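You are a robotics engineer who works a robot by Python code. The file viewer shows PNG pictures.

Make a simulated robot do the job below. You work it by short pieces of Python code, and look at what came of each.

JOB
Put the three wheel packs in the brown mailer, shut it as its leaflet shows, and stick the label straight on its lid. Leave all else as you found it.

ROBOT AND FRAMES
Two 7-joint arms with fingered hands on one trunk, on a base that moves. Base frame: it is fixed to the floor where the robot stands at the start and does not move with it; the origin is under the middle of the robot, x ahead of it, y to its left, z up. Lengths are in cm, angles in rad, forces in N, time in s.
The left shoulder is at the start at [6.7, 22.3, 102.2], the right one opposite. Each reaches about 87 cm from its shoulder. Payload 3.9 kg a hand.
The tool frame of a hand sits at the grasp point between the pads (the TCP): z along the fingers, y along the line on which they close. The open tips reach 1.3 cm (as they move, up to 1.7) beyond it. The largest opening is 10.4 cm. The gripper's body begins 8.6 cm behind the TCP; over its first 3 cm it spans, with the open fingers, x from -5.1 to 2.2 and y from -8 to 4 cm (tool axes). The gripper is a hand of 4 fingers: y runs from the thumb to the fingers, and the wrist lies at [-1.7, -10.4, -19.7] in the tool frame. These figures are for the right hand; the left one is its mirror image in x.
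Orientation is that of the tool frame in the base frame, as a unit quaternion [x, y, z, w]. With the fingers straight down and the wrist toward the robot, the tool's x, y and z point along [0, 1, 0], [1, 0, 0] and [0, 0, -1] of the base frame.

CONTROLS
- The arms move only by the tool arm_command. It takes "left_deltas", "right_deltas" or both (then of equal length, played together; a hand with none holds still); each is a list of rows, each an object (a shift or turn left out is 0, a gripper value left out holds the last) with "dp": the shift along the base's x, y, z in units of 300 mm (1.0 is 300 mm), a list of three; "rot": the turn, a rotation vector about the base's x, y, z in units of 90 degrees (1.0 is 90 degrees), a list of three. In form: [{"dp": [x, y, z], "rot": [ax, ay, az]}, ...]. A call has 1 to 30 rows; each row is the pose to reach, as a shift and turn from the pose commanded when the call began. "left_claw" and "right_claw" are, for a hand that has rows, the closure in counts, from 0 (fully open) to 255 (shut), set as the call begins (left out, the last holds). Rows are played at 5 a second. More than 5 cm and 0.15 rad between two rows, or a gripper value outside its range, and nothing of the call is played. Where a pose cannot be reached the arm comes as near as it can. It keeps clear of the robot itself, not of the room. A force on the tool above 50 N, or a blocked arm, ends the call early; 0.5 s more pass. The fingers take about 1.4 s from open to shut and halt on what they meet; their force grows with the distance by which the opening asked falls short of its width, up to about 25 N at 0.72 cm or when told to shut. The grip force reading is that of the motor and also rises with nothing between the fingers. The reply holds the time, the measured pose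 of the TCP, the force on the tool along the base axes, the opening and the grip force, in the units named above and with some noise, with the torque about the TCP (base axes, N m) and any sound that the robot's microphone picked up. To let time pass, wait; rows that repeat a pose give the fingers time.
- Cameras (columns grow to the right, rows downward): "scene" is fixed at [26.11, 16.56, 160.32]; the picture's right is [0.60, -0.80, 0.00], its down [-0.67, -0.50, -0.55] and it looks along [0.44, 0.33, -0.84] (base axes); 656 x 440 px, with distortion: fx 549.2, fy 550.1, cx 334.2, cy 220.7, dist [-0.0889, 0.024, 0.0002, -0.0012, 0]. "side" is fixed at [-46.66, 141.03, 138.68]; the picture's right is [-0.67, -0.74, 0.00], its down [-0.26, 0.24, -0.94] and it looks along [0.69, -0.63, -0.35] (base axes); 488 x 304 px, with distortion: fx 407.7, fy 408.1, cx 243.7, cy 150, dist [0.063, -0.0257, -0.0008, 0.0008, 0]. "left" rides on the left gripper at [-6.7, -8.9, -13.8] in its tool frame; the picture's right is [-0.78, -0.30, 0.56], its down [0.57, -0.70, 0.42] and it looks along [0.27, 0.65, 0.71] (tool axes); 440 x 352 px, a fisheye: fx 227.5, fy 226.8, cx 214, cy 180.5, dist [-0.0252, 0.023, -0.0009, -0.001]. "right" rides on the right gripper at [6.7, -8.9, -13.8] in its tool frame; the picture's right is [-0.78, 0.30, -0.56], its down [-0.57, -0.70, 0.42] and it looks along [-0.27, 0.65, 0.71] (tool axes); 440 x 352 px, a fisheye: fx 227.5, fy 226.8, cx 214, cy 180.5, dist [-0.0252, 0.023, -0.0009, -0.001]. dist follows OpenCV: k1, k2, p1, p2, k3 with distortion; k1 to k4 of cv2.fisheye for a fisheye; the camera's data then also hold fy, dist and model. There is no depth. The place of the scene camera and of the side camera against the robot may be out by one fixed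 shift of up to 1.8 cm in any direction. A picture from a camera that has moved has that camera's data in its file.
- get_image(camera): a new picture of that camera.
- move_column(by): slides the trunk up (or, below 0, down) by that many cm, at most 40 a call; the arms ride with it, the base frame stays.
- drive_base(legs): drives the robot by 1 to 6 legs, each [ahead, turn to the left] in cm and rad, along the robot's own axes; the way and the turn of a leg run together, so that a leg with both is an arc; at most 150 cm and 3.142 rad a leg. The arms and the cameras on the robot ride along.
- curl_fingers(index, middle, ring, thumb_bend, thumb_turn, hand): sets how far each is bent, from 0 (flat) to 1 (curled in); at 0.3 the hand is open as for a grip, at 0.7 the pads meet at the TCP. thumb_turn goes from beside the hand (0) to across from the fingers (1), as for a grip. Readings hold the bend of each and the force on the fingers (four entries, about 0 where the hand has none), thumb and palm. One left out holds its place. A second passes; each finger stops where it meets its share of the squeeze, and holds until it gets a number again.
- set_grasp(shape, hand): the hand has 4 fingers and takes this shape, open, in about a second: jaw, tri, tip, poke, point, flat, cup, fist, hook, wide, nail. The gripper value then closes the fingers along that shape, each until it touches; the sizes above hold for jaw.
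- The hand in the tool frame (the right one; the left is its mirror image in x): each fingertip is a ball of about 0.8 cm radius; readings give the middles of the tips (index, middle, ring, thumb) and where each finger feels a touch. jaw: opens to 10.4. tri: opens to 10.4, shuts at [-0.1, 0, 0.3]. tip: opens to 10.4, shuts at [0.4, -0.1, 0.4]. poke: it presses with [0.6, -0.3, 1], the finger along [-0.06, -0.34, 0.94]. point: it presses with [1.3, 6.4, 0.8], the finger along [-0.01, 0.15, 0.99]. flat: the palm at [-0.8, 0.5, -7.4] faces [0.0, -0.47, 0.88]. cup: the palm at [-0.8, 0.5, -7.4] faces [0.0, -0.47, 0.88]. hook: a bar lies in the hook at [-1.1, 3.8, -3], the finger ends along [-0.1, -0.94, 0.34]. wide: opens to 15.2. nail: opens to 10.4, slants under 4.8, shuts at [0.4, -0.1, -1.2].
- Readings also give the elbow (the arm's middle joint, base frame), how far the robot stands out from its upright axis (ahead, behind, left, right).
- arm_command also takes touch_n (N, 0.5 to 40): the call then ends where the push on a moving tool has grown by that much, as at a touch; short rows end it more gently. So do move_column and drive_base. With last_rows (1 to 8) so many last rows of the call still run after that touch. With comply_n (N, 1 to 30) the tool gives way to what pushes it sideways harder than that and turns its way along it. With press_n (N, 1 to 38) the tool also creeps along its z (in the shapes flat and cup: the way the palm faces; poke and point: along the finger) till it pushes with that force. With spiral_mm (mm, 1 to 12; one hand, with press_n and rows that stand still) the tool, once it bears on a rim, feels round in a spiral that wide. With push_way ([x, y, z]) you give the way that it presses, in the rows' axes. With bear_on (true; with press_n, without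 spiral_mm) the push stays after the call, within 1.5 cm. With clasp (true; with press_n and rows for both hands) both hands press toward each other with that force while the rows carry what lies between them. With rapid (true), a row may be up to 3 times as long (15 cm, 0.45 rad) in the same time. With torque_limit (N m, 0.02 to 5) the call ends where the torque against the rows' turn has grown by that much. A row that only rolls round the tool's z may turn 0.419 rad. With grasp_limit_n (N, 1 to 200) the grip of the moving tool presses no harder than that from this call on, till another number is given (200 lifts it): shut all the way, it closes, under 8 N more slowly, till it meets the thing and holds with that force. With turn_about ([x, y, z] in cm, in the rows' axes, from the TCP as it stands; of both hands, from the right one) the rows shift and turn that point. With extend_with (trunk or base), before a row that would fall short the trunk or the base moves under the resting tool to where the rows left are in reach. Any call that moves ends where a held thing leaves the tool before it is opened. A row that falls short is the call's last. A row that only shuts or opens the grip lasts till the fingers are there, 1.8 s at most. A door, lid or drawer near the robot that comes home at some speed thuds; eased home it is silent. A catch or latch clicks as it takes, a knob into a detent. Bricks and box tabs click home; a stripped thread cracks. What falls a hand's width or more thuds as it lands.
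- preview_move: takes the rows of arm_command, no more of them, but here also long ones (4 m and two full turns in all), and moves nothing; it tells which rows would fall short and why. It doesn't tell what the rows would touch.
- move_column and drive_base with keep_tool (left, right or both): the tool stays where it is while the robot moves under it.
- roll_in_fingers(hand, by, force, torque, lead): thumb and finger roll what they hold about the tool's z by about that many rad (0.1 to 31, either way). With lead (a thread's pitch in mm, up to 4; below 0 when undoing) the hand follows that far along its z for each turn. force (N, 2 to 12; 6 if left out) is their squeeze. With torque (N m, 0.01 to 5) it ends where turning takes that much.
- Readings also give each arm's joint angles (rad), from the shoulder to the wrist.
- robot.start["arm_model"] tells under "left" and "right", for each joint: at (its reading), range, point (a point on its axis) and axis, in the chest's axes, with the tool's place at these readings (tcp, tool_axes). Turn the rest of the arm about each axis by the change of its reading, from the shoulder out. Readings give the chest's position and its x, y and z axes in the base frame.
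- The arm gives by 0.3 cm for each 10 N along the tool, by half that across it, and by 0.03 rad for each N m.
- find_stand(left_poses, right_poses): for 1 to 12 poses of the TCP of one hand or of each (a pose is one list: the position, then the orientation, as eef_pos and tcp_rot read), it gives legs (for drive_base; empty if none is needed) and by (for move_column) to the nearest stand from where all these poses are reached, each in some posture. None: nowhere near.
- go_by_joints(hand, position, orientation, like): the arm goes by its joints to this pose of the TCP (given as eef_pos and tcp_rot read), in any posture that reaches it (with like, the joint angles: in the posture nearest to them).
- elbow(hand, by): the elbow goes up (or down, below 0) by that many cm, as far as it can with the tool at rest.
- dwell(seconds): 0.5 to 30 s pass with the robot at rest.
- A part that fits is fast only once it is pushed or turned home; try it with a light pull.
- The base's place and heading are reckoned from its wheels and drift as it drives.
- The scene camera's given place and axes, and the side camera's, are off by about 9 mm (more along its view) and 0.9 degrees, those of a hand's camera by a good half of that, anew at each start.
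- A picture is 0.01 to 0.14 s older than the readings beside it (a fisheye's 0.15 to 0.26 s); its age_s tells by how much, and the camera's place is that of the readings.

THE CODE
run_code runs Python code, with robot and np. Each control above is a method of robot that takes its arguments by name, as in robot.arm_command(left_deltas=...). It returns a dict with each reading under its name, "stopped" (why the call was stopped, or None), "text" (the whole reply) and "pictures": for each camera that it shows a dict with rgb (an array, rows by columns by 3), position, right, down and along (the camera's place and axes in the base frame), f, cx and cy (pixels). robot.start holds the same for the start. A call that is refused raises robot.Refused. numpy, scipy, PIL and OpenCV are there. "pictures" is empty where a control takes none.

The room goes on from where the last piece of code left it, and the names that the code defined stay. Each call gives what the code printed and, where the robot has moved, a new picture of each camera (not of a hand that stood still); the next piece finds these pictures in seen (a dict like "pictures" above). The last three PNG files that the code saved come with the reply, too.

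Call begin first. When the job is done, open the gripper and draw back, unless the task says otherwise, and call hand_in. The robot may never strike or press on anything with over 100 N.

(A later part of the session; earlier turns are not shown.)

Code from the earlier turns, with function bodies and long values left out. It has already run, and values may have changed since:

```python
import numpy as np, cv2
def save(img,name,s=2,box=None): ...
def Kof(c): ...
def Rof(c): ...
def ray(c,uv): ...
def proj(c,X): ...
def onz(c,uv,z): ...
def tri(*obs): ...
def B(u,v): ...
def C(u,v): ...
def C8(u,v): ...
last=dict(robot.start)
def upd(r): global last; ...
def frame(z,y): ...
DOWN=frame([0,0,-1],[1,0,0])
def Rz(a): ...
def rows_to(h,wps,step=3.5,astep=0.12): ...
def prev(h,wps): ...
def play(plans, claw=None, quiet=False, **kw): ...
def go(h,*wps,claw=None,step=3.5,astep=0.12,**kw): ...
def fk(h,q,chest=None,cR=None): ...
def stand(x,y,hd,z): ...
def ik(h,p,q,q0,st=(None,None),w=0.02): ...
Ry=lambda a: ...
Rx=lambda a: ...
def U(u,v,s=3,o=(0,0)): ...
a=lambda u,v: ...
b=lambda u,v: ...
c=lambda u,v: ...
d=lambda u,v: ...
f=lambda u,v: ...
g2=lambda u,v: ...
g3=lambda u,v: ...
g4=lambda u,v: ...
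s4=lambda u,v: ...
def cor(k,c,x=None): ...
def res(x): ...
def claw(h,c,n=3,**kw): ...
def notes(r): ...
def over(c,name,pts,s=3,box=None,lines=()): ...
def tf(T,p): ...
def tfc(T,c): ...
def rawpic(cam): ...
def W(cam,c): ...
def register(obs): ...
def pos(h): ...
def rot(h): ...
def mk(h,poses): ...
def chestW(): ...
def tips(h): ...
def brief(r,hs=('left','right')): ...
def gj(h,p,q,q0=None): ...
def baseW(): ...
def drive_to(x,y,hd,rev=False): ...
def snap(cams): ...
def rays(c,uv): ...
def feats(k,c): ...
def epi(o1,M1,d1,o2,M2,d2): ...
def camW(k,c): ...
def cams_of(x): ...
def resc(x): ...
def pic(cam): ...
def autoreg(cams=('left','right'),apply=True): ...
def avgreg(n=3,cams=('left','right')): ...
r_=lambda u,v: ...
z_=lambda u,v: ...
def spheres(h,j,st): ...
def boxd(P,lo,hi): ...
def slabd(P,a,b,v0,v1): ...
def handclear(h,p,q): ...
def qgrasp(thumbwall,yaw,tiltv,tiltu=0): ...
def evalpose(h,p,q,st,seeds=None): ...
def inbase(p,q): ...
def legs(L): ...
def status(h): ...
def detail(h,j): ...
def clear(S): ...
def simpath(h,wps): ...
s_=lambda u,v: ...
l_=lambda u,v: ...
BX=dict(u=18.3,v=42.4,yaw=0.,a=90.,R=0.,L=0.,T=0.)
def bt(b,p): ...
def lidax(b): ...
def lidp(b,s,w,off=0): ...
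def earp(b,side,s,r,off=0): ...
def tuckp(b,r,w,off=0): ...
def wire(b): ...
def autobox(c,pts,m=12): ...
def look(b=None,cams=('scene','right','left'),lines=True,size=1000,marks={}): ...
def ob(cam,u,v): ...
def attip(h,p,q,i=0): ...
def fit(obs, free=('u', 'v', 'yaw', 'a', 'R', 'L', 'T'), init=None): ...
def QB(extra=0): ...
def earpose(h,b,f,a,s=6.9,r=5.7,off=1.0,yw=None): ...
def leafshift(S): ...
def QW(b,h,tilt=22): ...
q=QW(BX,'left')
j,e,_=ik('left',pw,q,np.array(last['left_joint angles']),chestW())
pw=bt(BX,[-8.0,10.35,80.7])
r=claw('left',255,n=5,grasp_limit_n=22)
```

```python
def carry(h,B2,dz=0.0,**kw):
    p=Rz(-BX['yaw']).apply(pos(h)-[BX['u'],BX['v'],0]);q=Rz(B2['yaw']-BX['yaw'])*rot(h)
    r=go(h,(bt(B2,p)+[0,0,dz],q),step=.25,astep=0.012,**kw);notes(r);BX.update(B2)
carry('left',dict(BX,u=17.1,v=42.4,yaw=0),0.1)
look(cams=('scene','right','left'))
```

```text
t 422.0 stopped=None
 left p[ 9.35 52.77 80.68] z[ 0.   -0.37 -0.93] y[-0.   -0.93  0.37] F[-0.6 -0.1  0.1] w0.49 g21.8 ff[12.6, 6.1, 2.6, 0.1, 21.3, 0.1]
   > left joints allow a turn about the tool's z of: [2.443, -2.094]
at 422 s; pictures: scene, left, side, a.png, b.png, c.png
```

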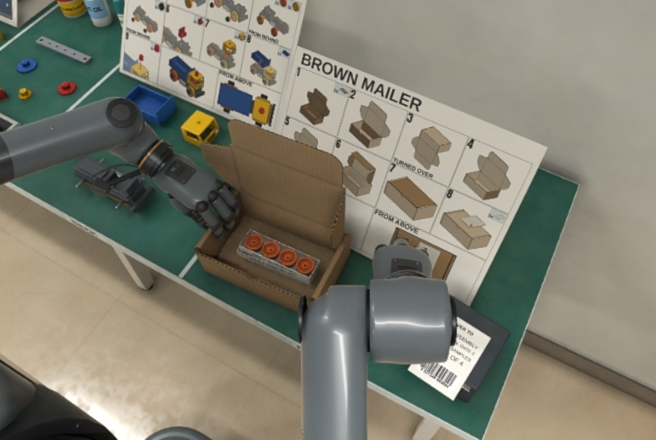

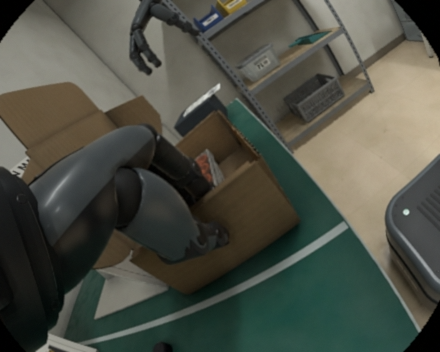

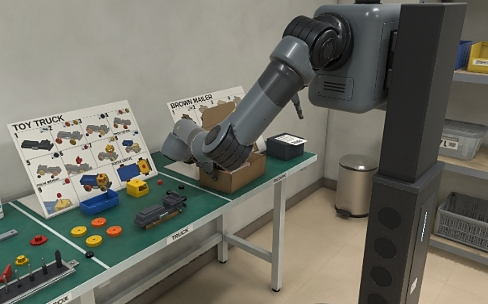

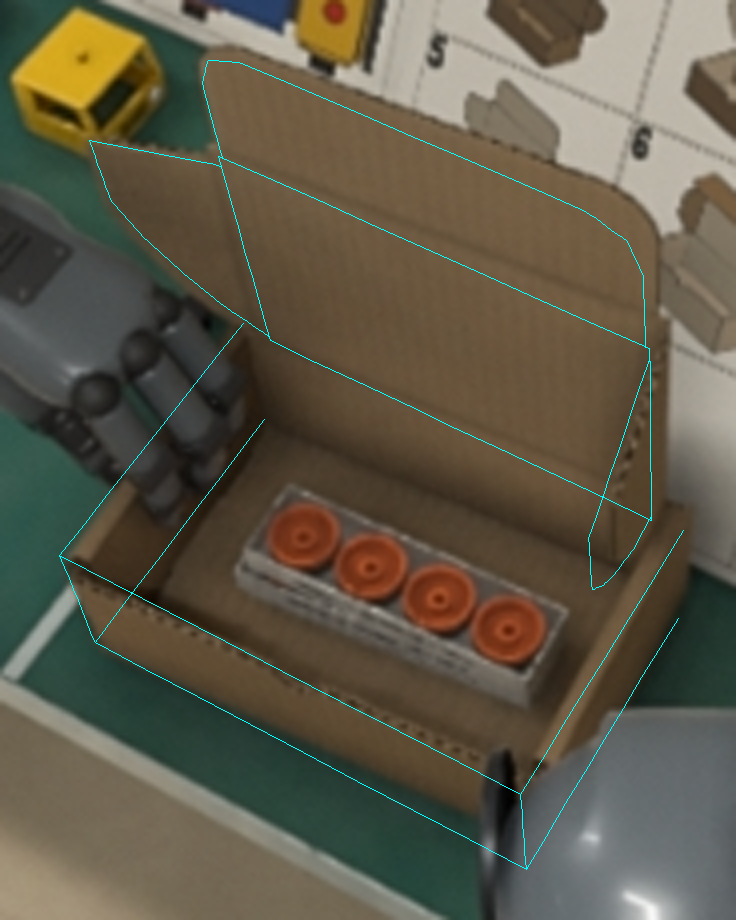

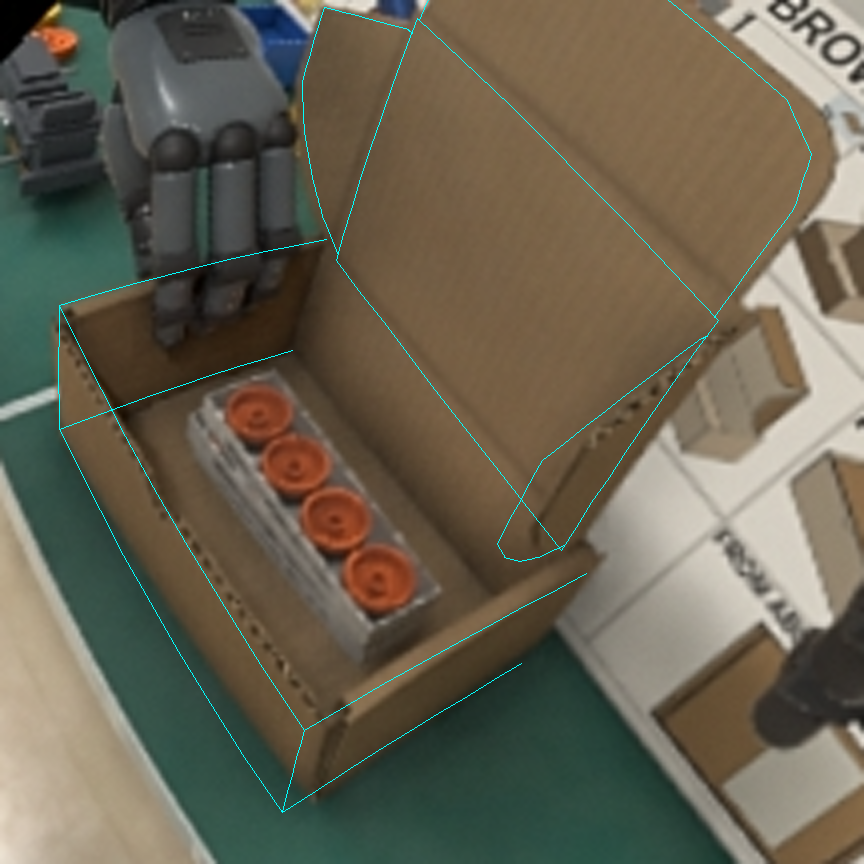

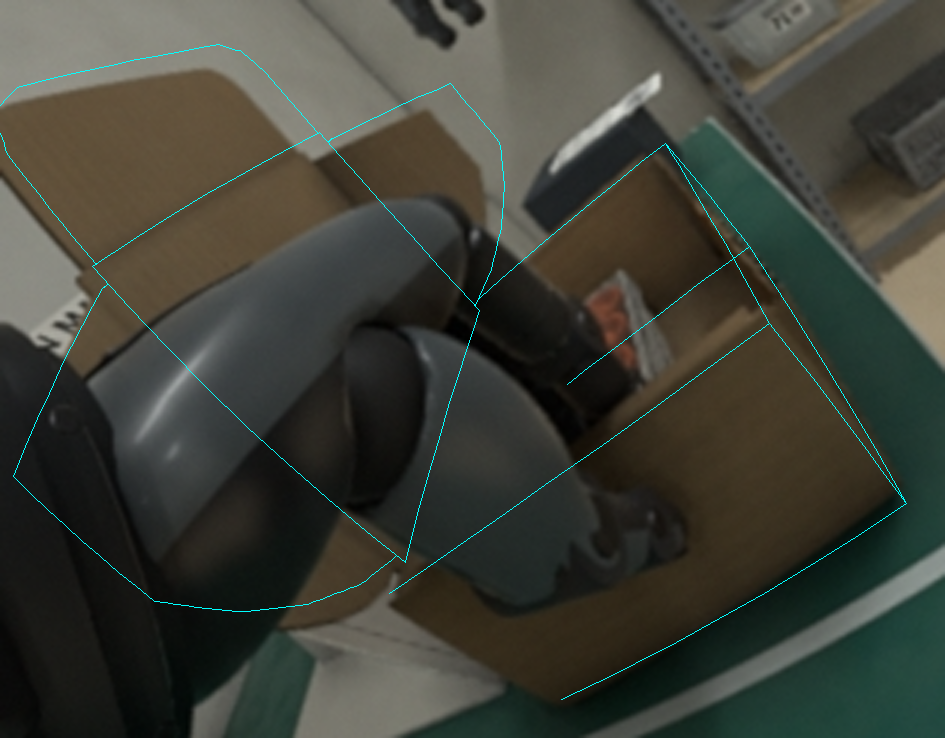

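```python
r=go('left',(pos('left')+[0,0,-0.1],Rz(-3)*rot('left')),step=.2,astep=.01,quiet=True)
r=upd(robot.arm_command(left_deltas=[{}]*8,press_n=14,bear_on=True,push_way=[0,0,-1]));brief(r,['left']);notes(r)
r=go('right',([4,14,99],Rz(15)*DOWN),step=2.5,quiet=True)
look(lines=False)
```

```text
t 425.2 stopped=None
 left p[ 9.39 52.9  80.46] z[-0.01 -0.37 -0.93] y[-0.05 -0.93  0.37] F[-1.1  3.4 15.2] w0.40 g21.4 ff[13.2, 6.1, 2.9, 0.1, 25.2, 0.1]
   > left joints allow a turn about the tool's z of: [2.269, -2.269]
at 427 s; pictures: scene, right, side, a.png, b.png, c.png
```

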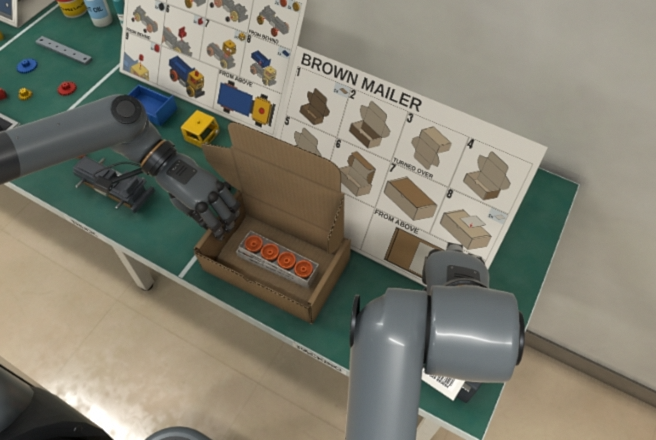

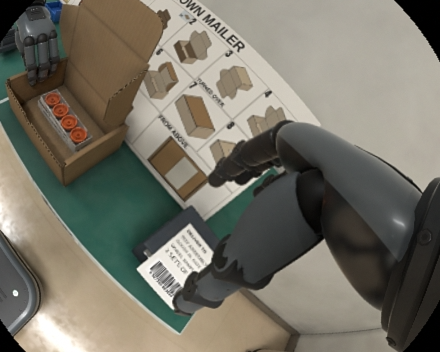

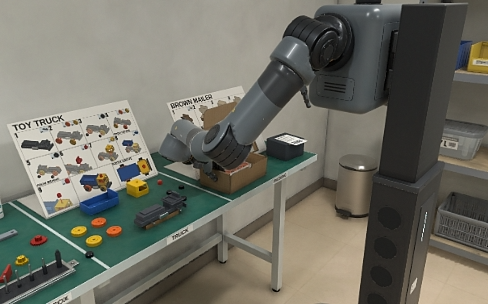

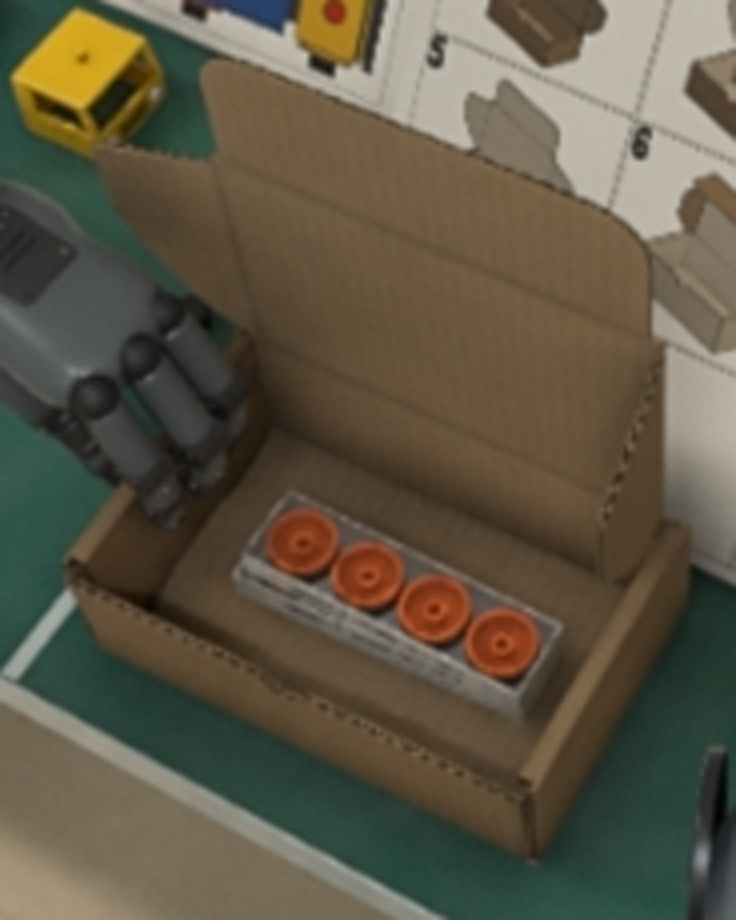

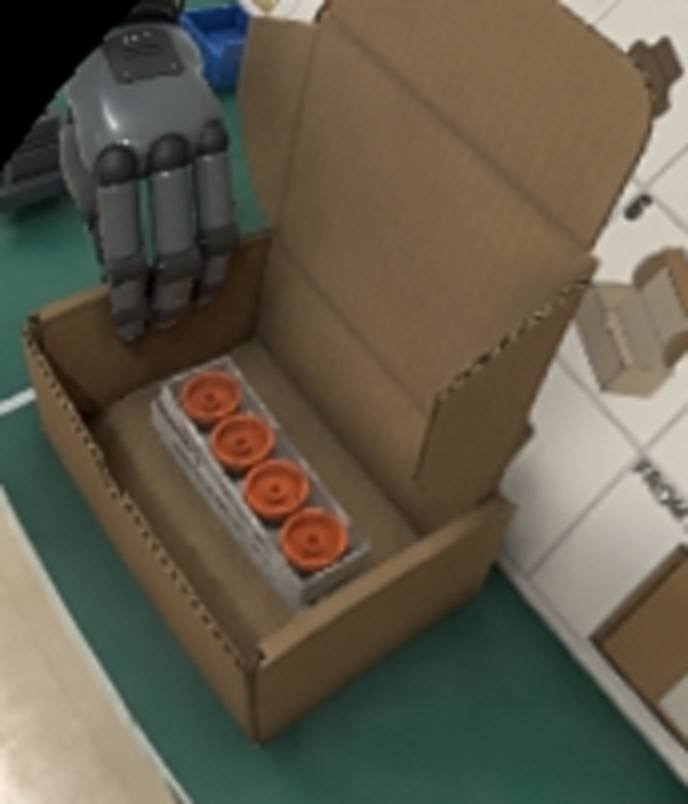

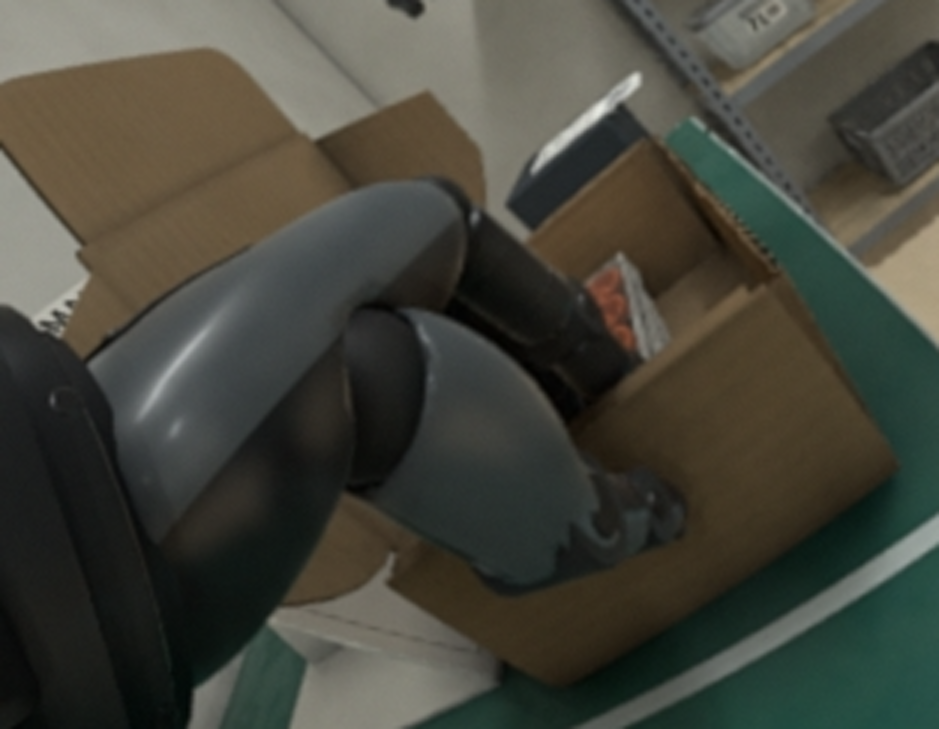

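```python
fit({'scene':dict(FLb=(101,644),FRb=(533,862),R1=(599,523),R2=(604,573),L1=(97,143),TR=(663,341),TL=(215,156)),
 'right':dict(FRb=(259,746),FLb=(41,420),TR=(598,260),R1=(438,397),R2=(416,478),L1=(252,17)),
 'left':dict(FLb=(899,467),TL=(80,251),R1=(428,90),R2=(480,150),KR=(228,56))},free=('u','v','yaw','a','R','L','T'))
r=upd(robot.set_grasp(shape='jaw',hand='right'));print(r['left_wrist_force'])
def tuckpose(b,T,pitch,a=None,r=5.5,w=-0.5,off=0):
    b=dict(b,T=T,a=b['a'] if a is None else a)
    return tuckp(b,r,w,off),Rz(b['yaw'])*Ry(-pitch)*DOWN
p,q=tuckpose(BX,0,10)
prev('right',[([8,25,106],q),(p+[0,0,6],q),(p,q)]+[tuckpose(BX,T,10+T*0.62) for T in (30,60,90,105)])
```

```text
{'u': 17.38, 'v': 42.42, 'yaw': 1.77, 'a': 87.17, 'R': 81.16, 'L': -1.04, 'T': 3.57} px {'sFLb': 0.7, 'sFRb': 2.1, 'sR1': 1.0, 'sR2': 1.2, 'sL1': 2.0, 'sTR': 1.3, 'sTL': 0.7, 'rFRb': 1.4, 'rFLb': 2.7, 'rTR': 1.2, 'rR1': 0.5, 'rR2': 0.7, 'rL1': 1.4, 'lFLb': 1.3, 'lTL': 1.7, 'lR1': 0.7, 'lR2': 2.0, 'lKR': 0.7}
[-0.6, 2.3, 13.2]
every row is in reach
right fingertips at the last pose, as now bent (base frame): [[58.2, 50.2, 99.1], [58.7, 48.0, 99.3], [58.8, 45.6, 99.3], [55.2, 48.5, 87.8]]
at 428 s; pictures: scene, right, side
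```

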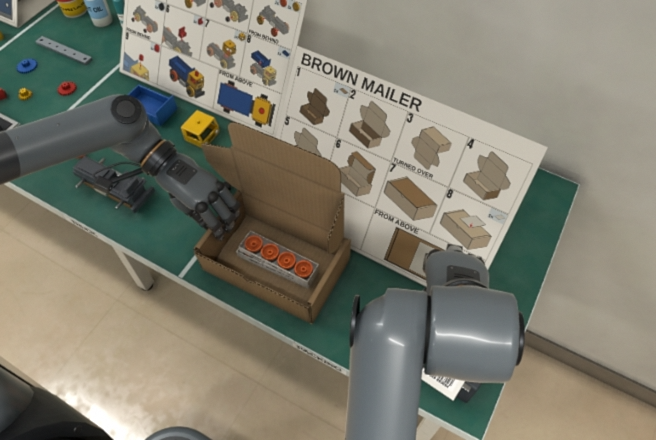

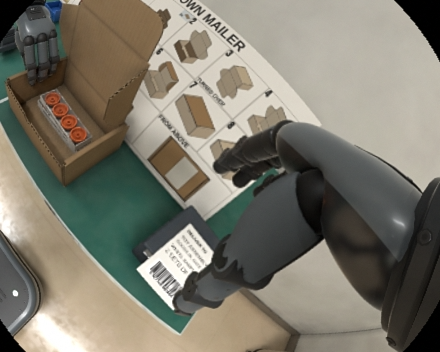

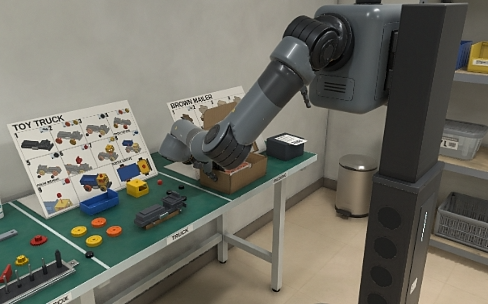

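```python
BX['T']=2
p,q=tuckpose(BX,2,8,r=5.8)
r=go('right',([8,22,107],q),(p+[0,0,5.5],q),claw=165,step=2.5);notes(r)
r=go('right',(p,q),step=.5,touch_n=2);notes(r)
r=claw('right',255,n=5,grasp_limit_n=15);brief(r);print(r['right_fingertips'],tips('right'))
look(cams=('side','right','left'))
```

```text
t 431.1 stopped=None
 right p[ 15.92  41.8  106.71] z[ 0.13  0.   -0.99] y[0.99 0.03 0.13] F[-0.5  0.4 -0.6] w3.85 g0.1 ff[0.0, 0.1, 0.0, 0.0, 0.0, 0.0]
   > right joints allow a turn about the tool's z of: [0.698, -4.363]
t 434.0 stopped=None
 right p[ 16.51  42.01 100.89] z[ 0.14  0.01 -0.99] y[0.99 0.03 0.14] F[-0.1 -0.1 -0.1] w3.85 g0.1 ff[0.0, 0.1, 0.0, 0.0, 0.0, 0.1]
   > right joints allow a turn about the tool's z of: [0.873, -4.363]
t 436.7 stopped=None
 left p[ 9.39 52.87 80.42] z[-0.01 -0.38 -0.93] y[-0.05 -0.93  0.38] F[-0.3  1.3 13.1] w0.50 g21.6 ff[15.2, 7.2, 2.4, 0.1, 26.7, 0.0]
 right p[ 16.53  42.03 100.93] z[ 0.14  0.01 -0.99] y[0.99 0.04 0.14] F[-0.6  0.2 -0.1] w0.01 g14.8 ff[4.7, 5.4, 3.8, 0.0, 13.8, 0.0]
[[0.72, 0.43, 0.31], [-1.08, 0.45, 0.35], [-3.04, 0.42, 0.16], [-0.05, -1.01, 0.24]] [[ 16.97  42.76 100.69]
 [ 17.06  40.97 100.64]
 [ 17.08  39.01 100.82]
 [ 15.57  41.94 100.55]]
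at 437 s; pictures: scene, right, side, a.png, b.png, c.png
```

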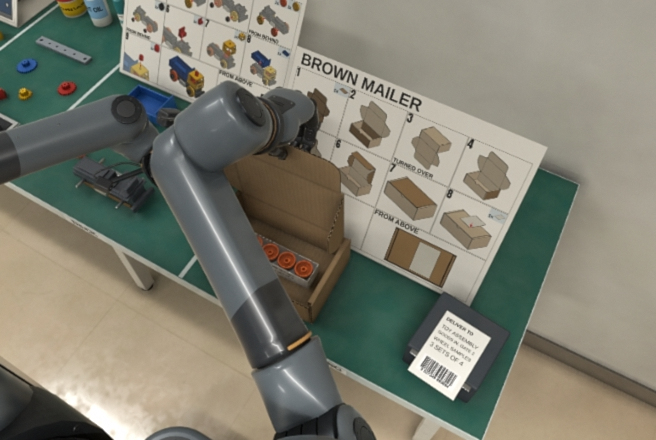

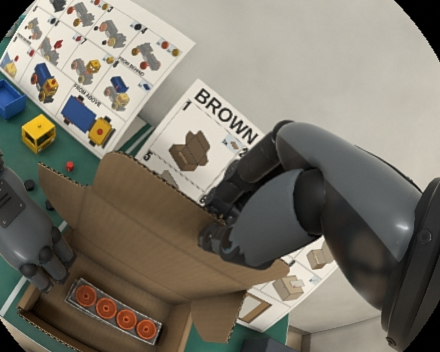

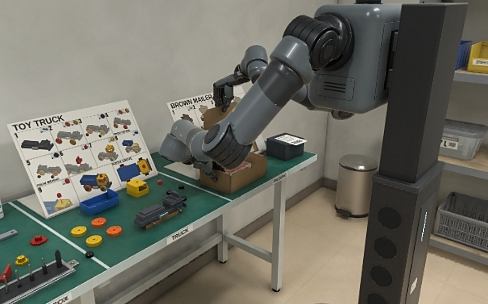

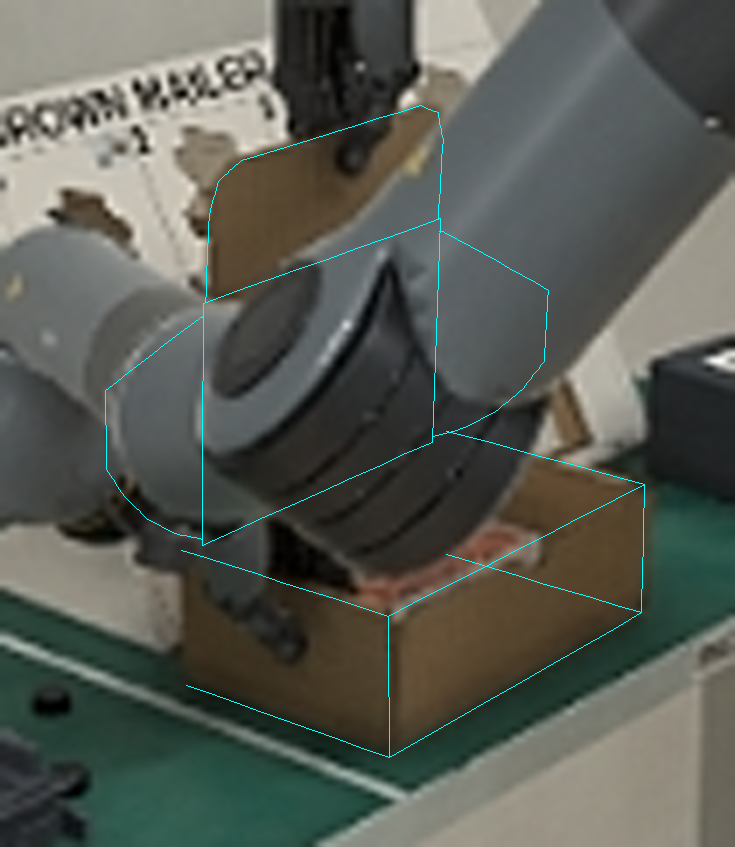

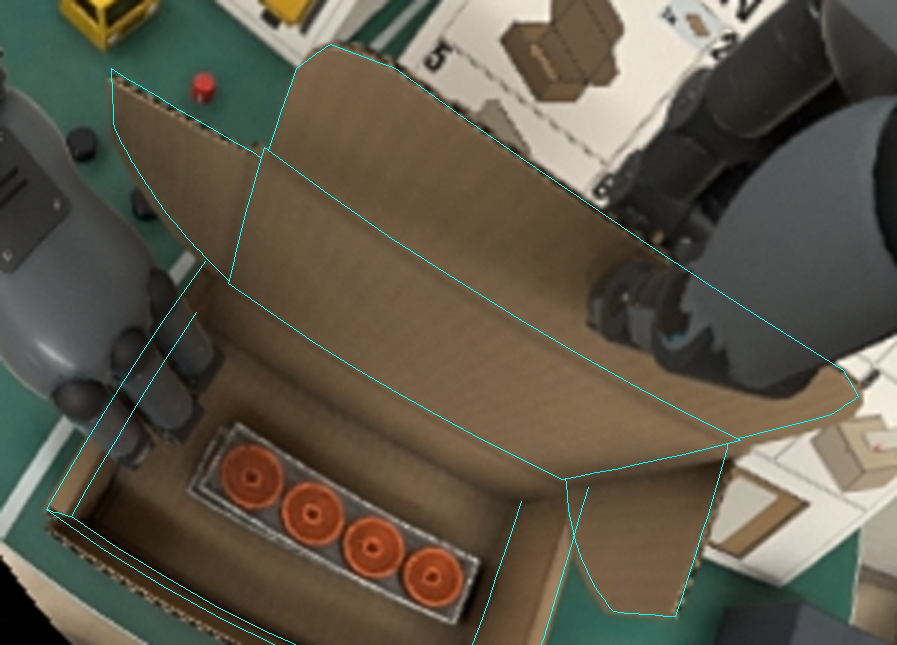

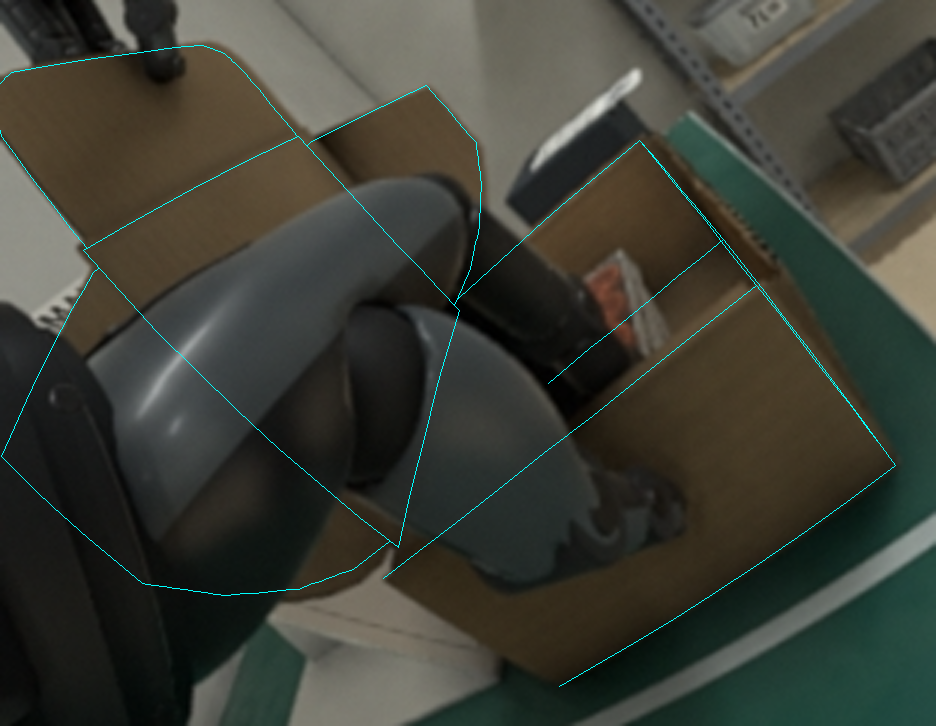

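```python
CP=np.array([0,-0.29,0.3])
def tpose(T,pitch,a):
    p,q=tuckpose(BX,T,pitch,a,r=5.3,w=-0.45);return p-q.apply(CP),q
print(tpose(2,8,87.2)[0],pos('right'))
wp=[tpose(T,np.interp(T,[2,50],[8,48]),87.2) for T in np.arange(4,51,2)]
r=play({'right':wp+[wp[-1]]*2});notes(r);brief(r,['left']);print(r['right_wrist_torque'])
look(dict(BX,T=50),cams=('side','right','left'))
```

```text
[ 16.56  41.94 101.  ] [ 16.53  42.03 100.93]
t 442.0 stopped=None
 right p[12.09 41.77 99.89] z[ 0.75  0.02 -0.66] y[0.66 0.02 0.75] F[-4.3 -2.6 14.9] w0.06 g14.8 ff[6.1, 7.0, 6.8, 0.0, 16.2, 0.0]
  !! right off by 0.98 cm 0.007 rad
   > right joints allow a turn about the tool's z of: [1.222, -2.793]
t 442.0 stopped=None
 left p[ 9.36 52.7  80.3 ] z[-0.01 -0.37 -0.93] y[-0.05 -0.93  0.37] F[ 1.8 -0.2 13.5] w0.46 g21.9 ff[14.7, 6.6, 2.7, 0.0, 24.0, 0.0]
[-0.28, 0.0, 0.08]
at 442 s; pictures: scene, right, side, a.png, b.png, c.png
```

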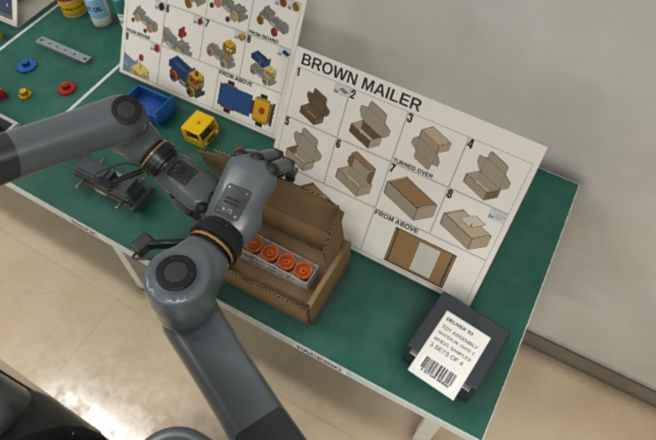

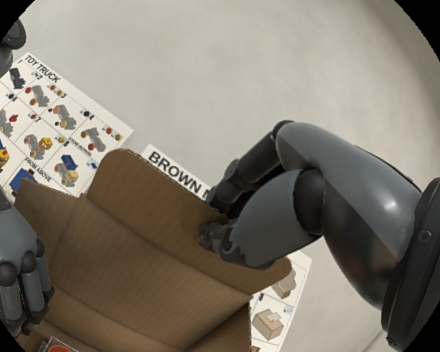

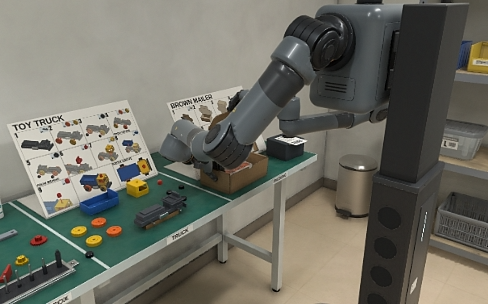

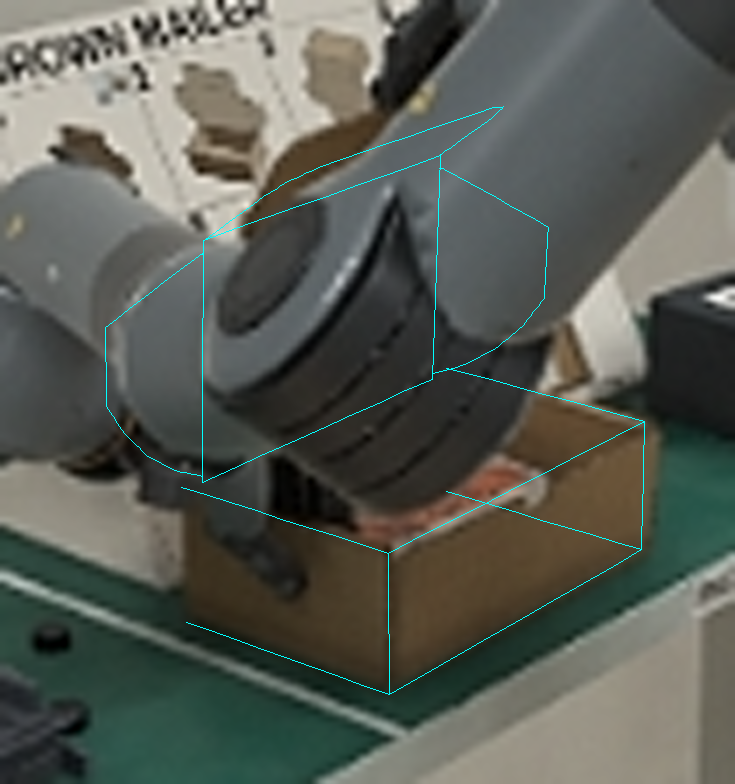

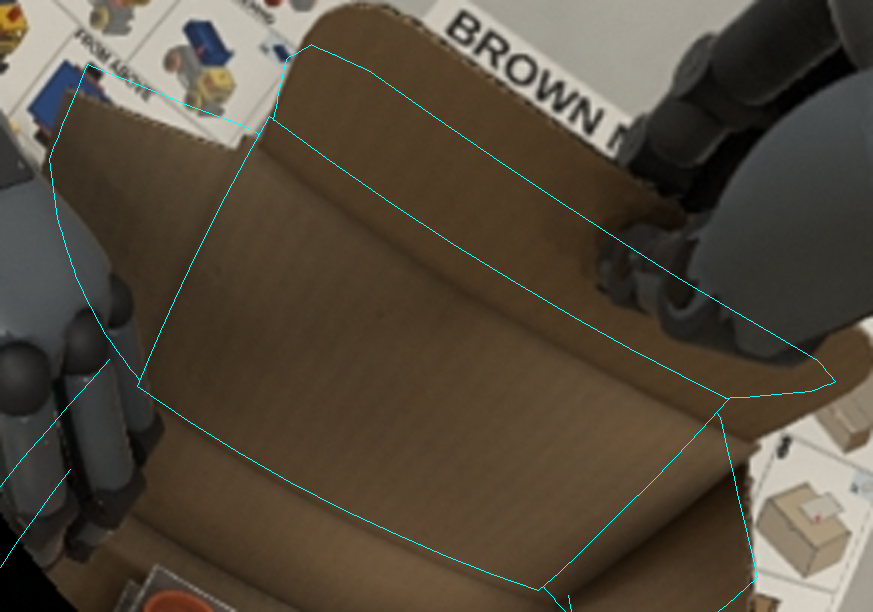

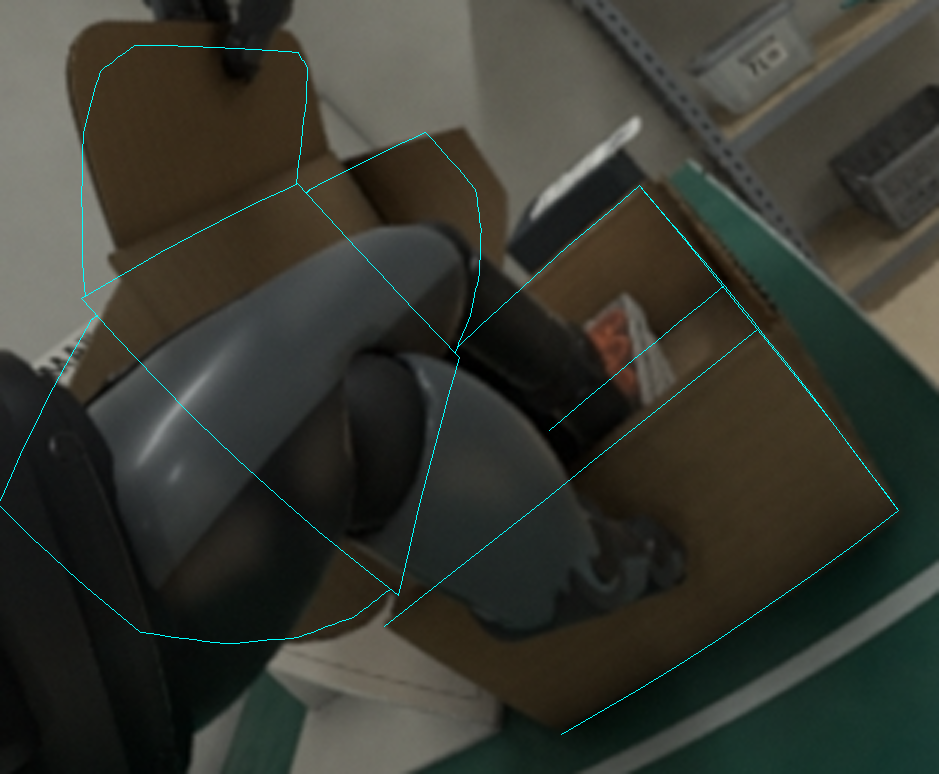

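```python
sag=tpose(50,48,87.2)[0]-pos('right');print(sag)
wp=[tpose(T,np.interp(T,[50,80],[48,66]),87.2) for T in np.arange(51.5,81,1.5)]
wp=[(p-sag,q) for p,q in wp]
r=play({'right':wp+[wp[-1]]*2},quiet=True);brief(r);notes(r);print(r['right_wrist_torque'],tpose(80,66,87.2)[0])
look(dict(BX,T=80),cams=('scene','right','left'))
```

```text
[ 0.42  0.05 -0.88]
t 446.7 stopped=None
 left p[ 9.38 52.7  80.29] z[-0.01 -0.37 -0.93] y[-0.05 -0.93  0.37] F[-0.8 -0.5 13. ] w0.47 g22.6 ff[15.4, 6.4, 3.4, 0.0, 24.9, 0.0]
 right p[11.03 41.74 96.76] z[ 0.91  0.03 -0.41] y[0.41 0.02 0.91] F[-3.  -0.   5.1] w0.00 g14.9 ff[6.1, 7.1, 4.3, 0.0, 12.7, 0.1]
   > right joints allow a turn about the tool's z of: [1.571, -4.189]
[-0.16, -0.09, 0.01] [11.35 41.78 96.44]
at 447 s; pictures: scene, right, side, a.png, b.png, c.png
```

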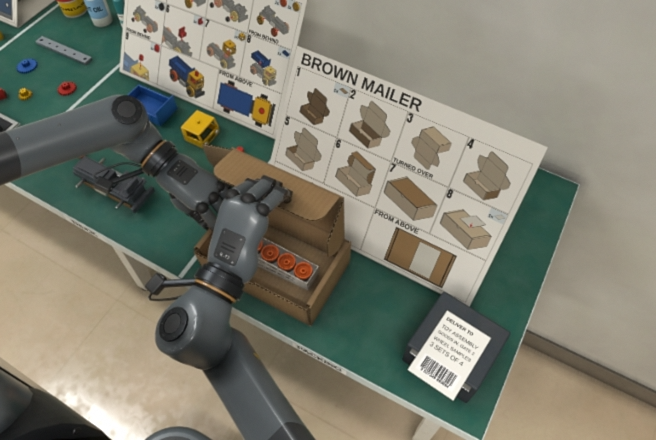

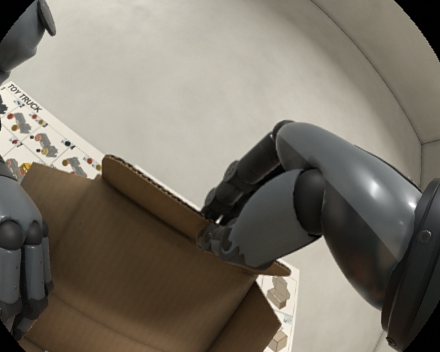

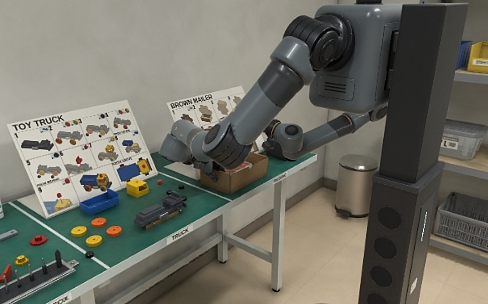

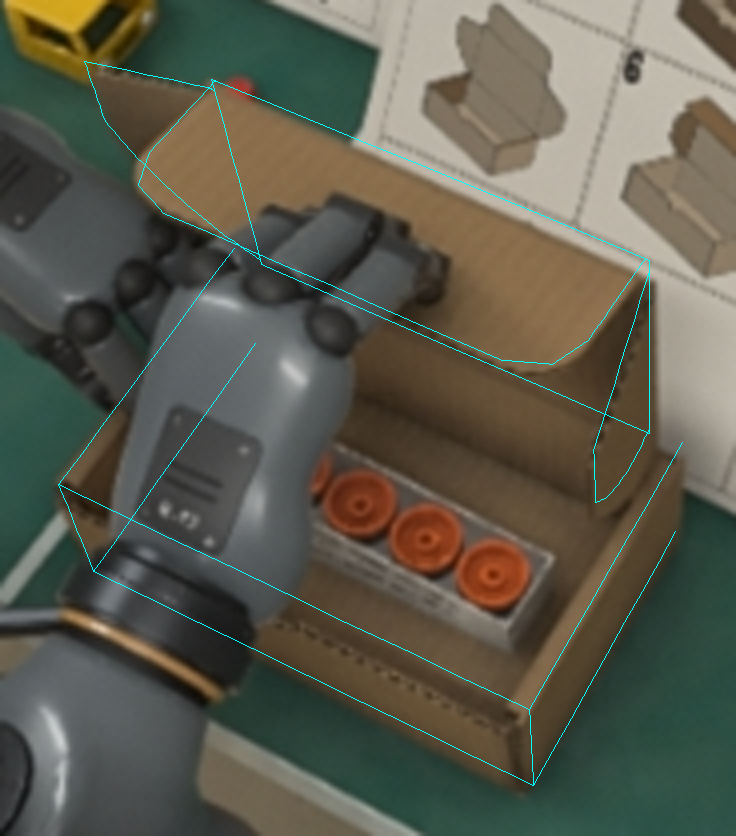

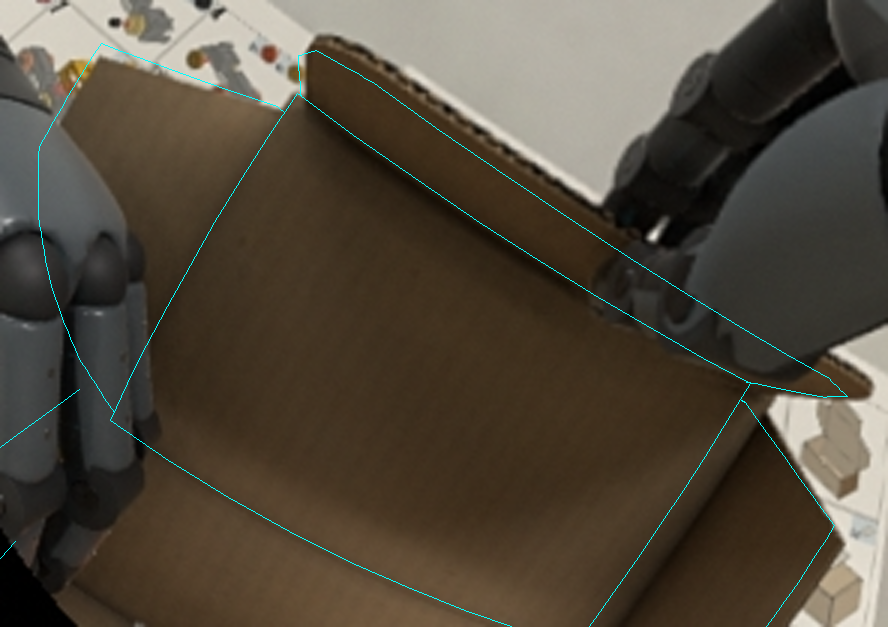

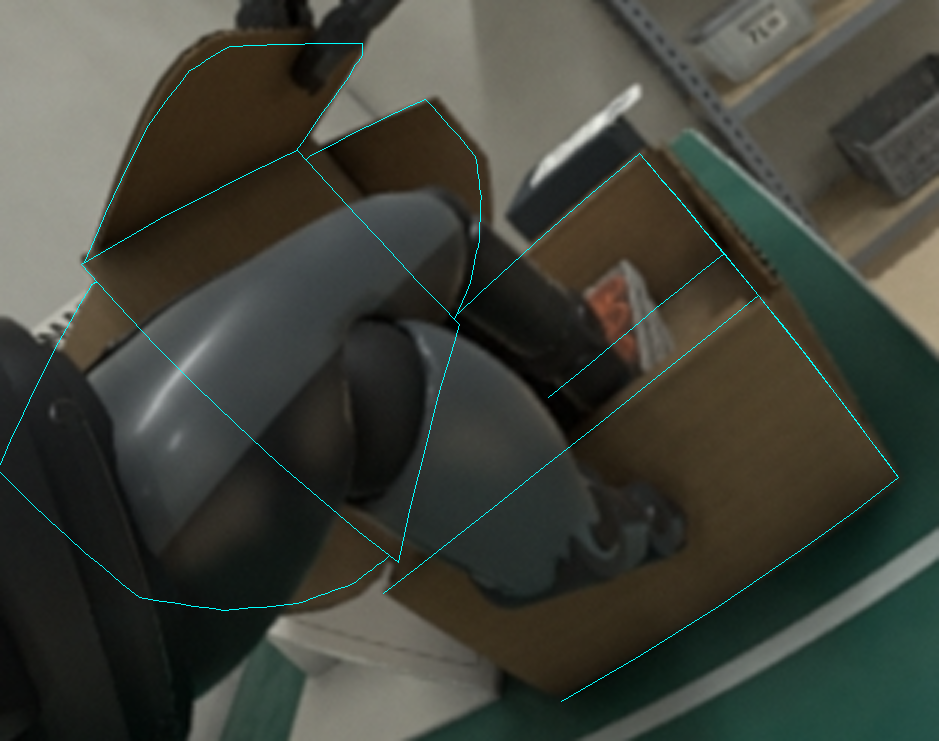

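```python
sag=tpose(80,66,87.2)[0]-pos('right')
wp=[tpose(T,np.interp(T,[80,112],[66,80]),87.2) for T in np.arange(82,113,2)]
wp=[(p-sag,q) for p,q in wp]
r=play({'right':wp+[wp[-1]]*2},quiet=True);brief(r);notes(r);print(r['right_wrist_torque'],tpose(112,80,87.2)[0])
look(dict(BX,T=110),cams=('scene','right','left'))
```

```text
t 450.4 stopped=None
 left p[ 9.38 52.68 80.26] z[-0.01 -0.38 -0.93] y[-0.05 -0.93  0.38] F[ 0.6 -0.6 13.4] w0.59 g22.0 ff[15.1, 6.2, 3.3, 0.0, 24.0, 0.1]
 right p[11.39 41.78 94.21] z[ 0.99  0.03 -0.16] y[ 0.16 -0.    0.99] F[-1.5  1.1 12. ] w0.01 g14.9 ff[7.5, 17.6, 2.3, 0.0, 15.9, 0.0]
   > right joints allow a turn about the tool's z of: [1.047, -1.571]
[-0.15, -0.49, -0.09] [11.71 41.79 93.5 ]
at 450 s; pictures: scene, right, side, a.png, b.png, c.png
```

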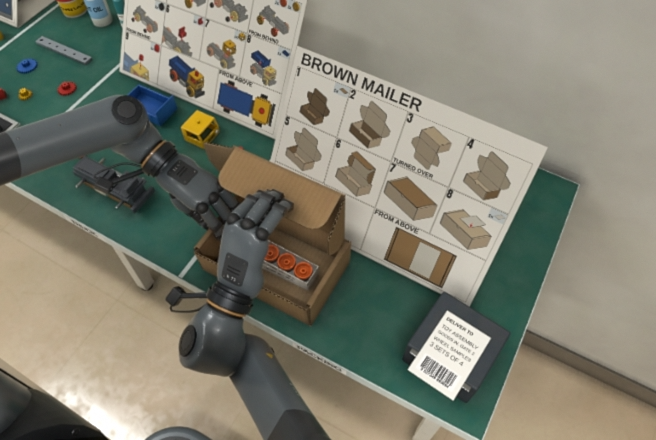

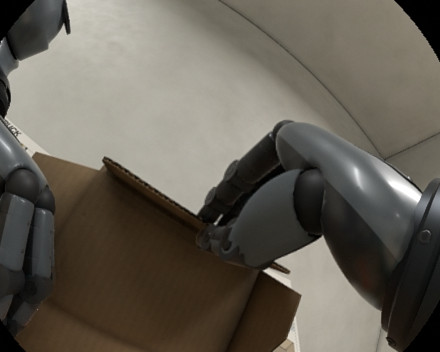

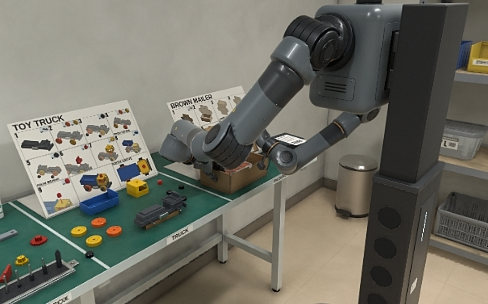

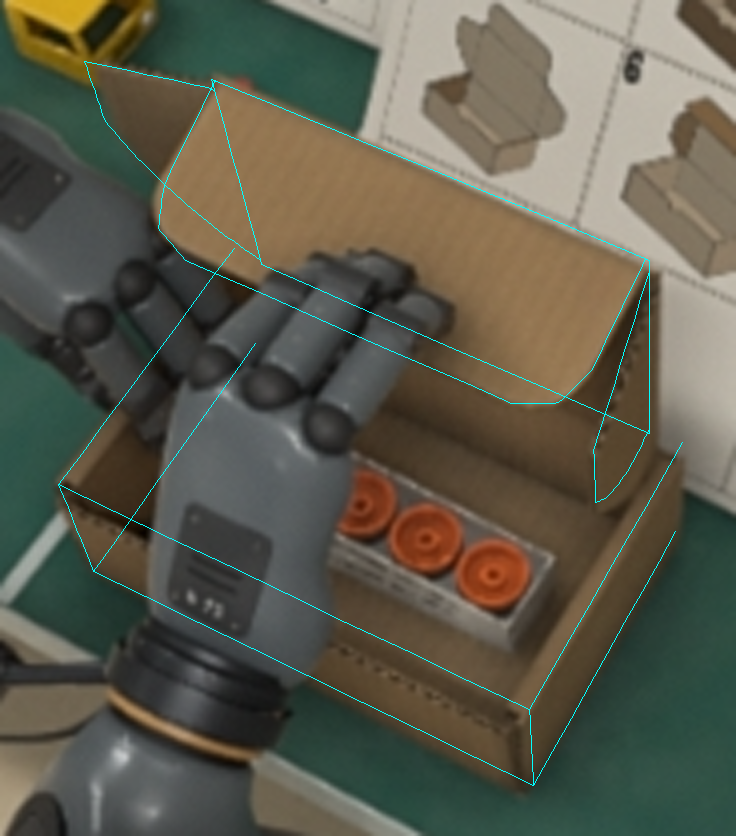

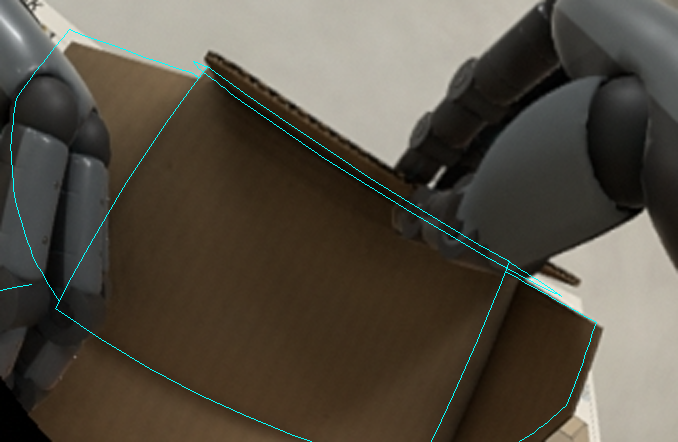

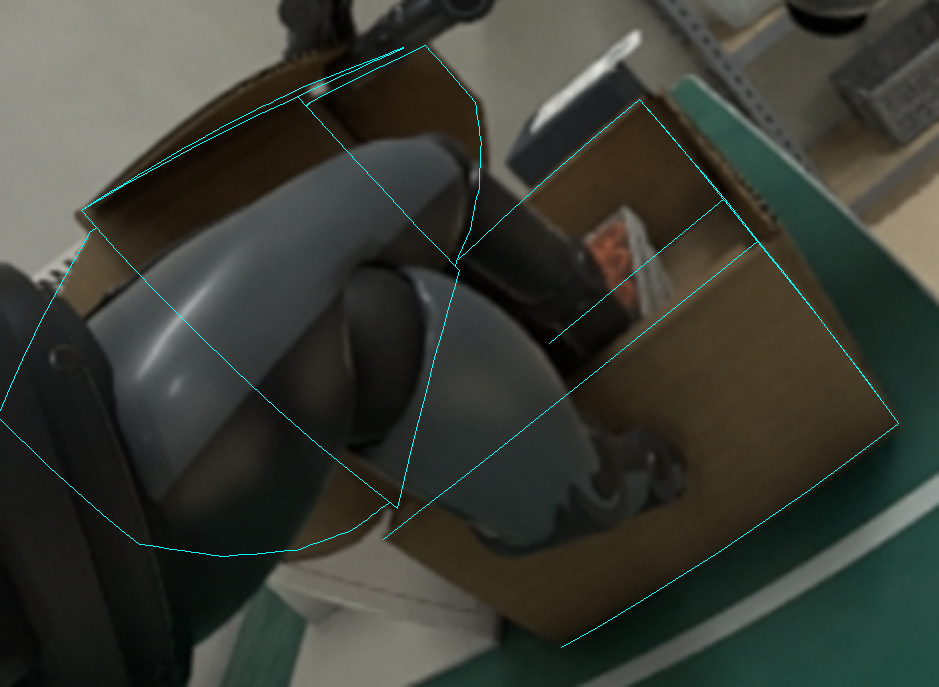

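```python
q=rot('right');p=pos('right')
r=go('right',(p+[0.1,0,2.0],q),step=.3,quiet=True);brief(r,['right'])
r=claw('right',130,n=4);brief(r,['right'])
r=go('right',(p+[-2,0,3.5],q),(p+[-6,-1,5],Ry(15)*q),([4,30,102],Rz(10)*Ry(-30)*DOWN),step=1.5);notes(r)
look(dict(BX,T=65),lines=False)
```

```text
t 452.3 stopped=None
 right p[11.62 41.75 95.53] z[ 0.98  0.03 -0.18] y[ 0.18 -0.    0.98] F[-1.1  0.8  1. ] w0.01 g15.3 ff[4.9, 6.8, 2.3, 0.0, 11.8, 0.1]
t 454.4 stopped=None
 right p[11.6  41.72 95.59] z[ 0.98  0.03 -0.18] y[ 0.18 -0.01  0.98] F[ 0.1  0.5 -0.6] w5.06 g0.0 ff[0.0, 0.0, 0.0, 0.0, 0.0, 0.1]
t 458.6 stopped=None
 right p[  4.07  29.95 102.06] z[ 0.49  0.09 -0.87] y[0.85 0.15 0.5 ] F[1.  1.1 0.1] w5.06 g0.1 ff[0.0, 0.0, 0.0, 0.0, 0.1, 0.0]
   > right joints allow a turn about the tool's z of: [1.396, 0.0]
at 459 s; pictures: scene, right, side, a.png, b.png, c.png
```

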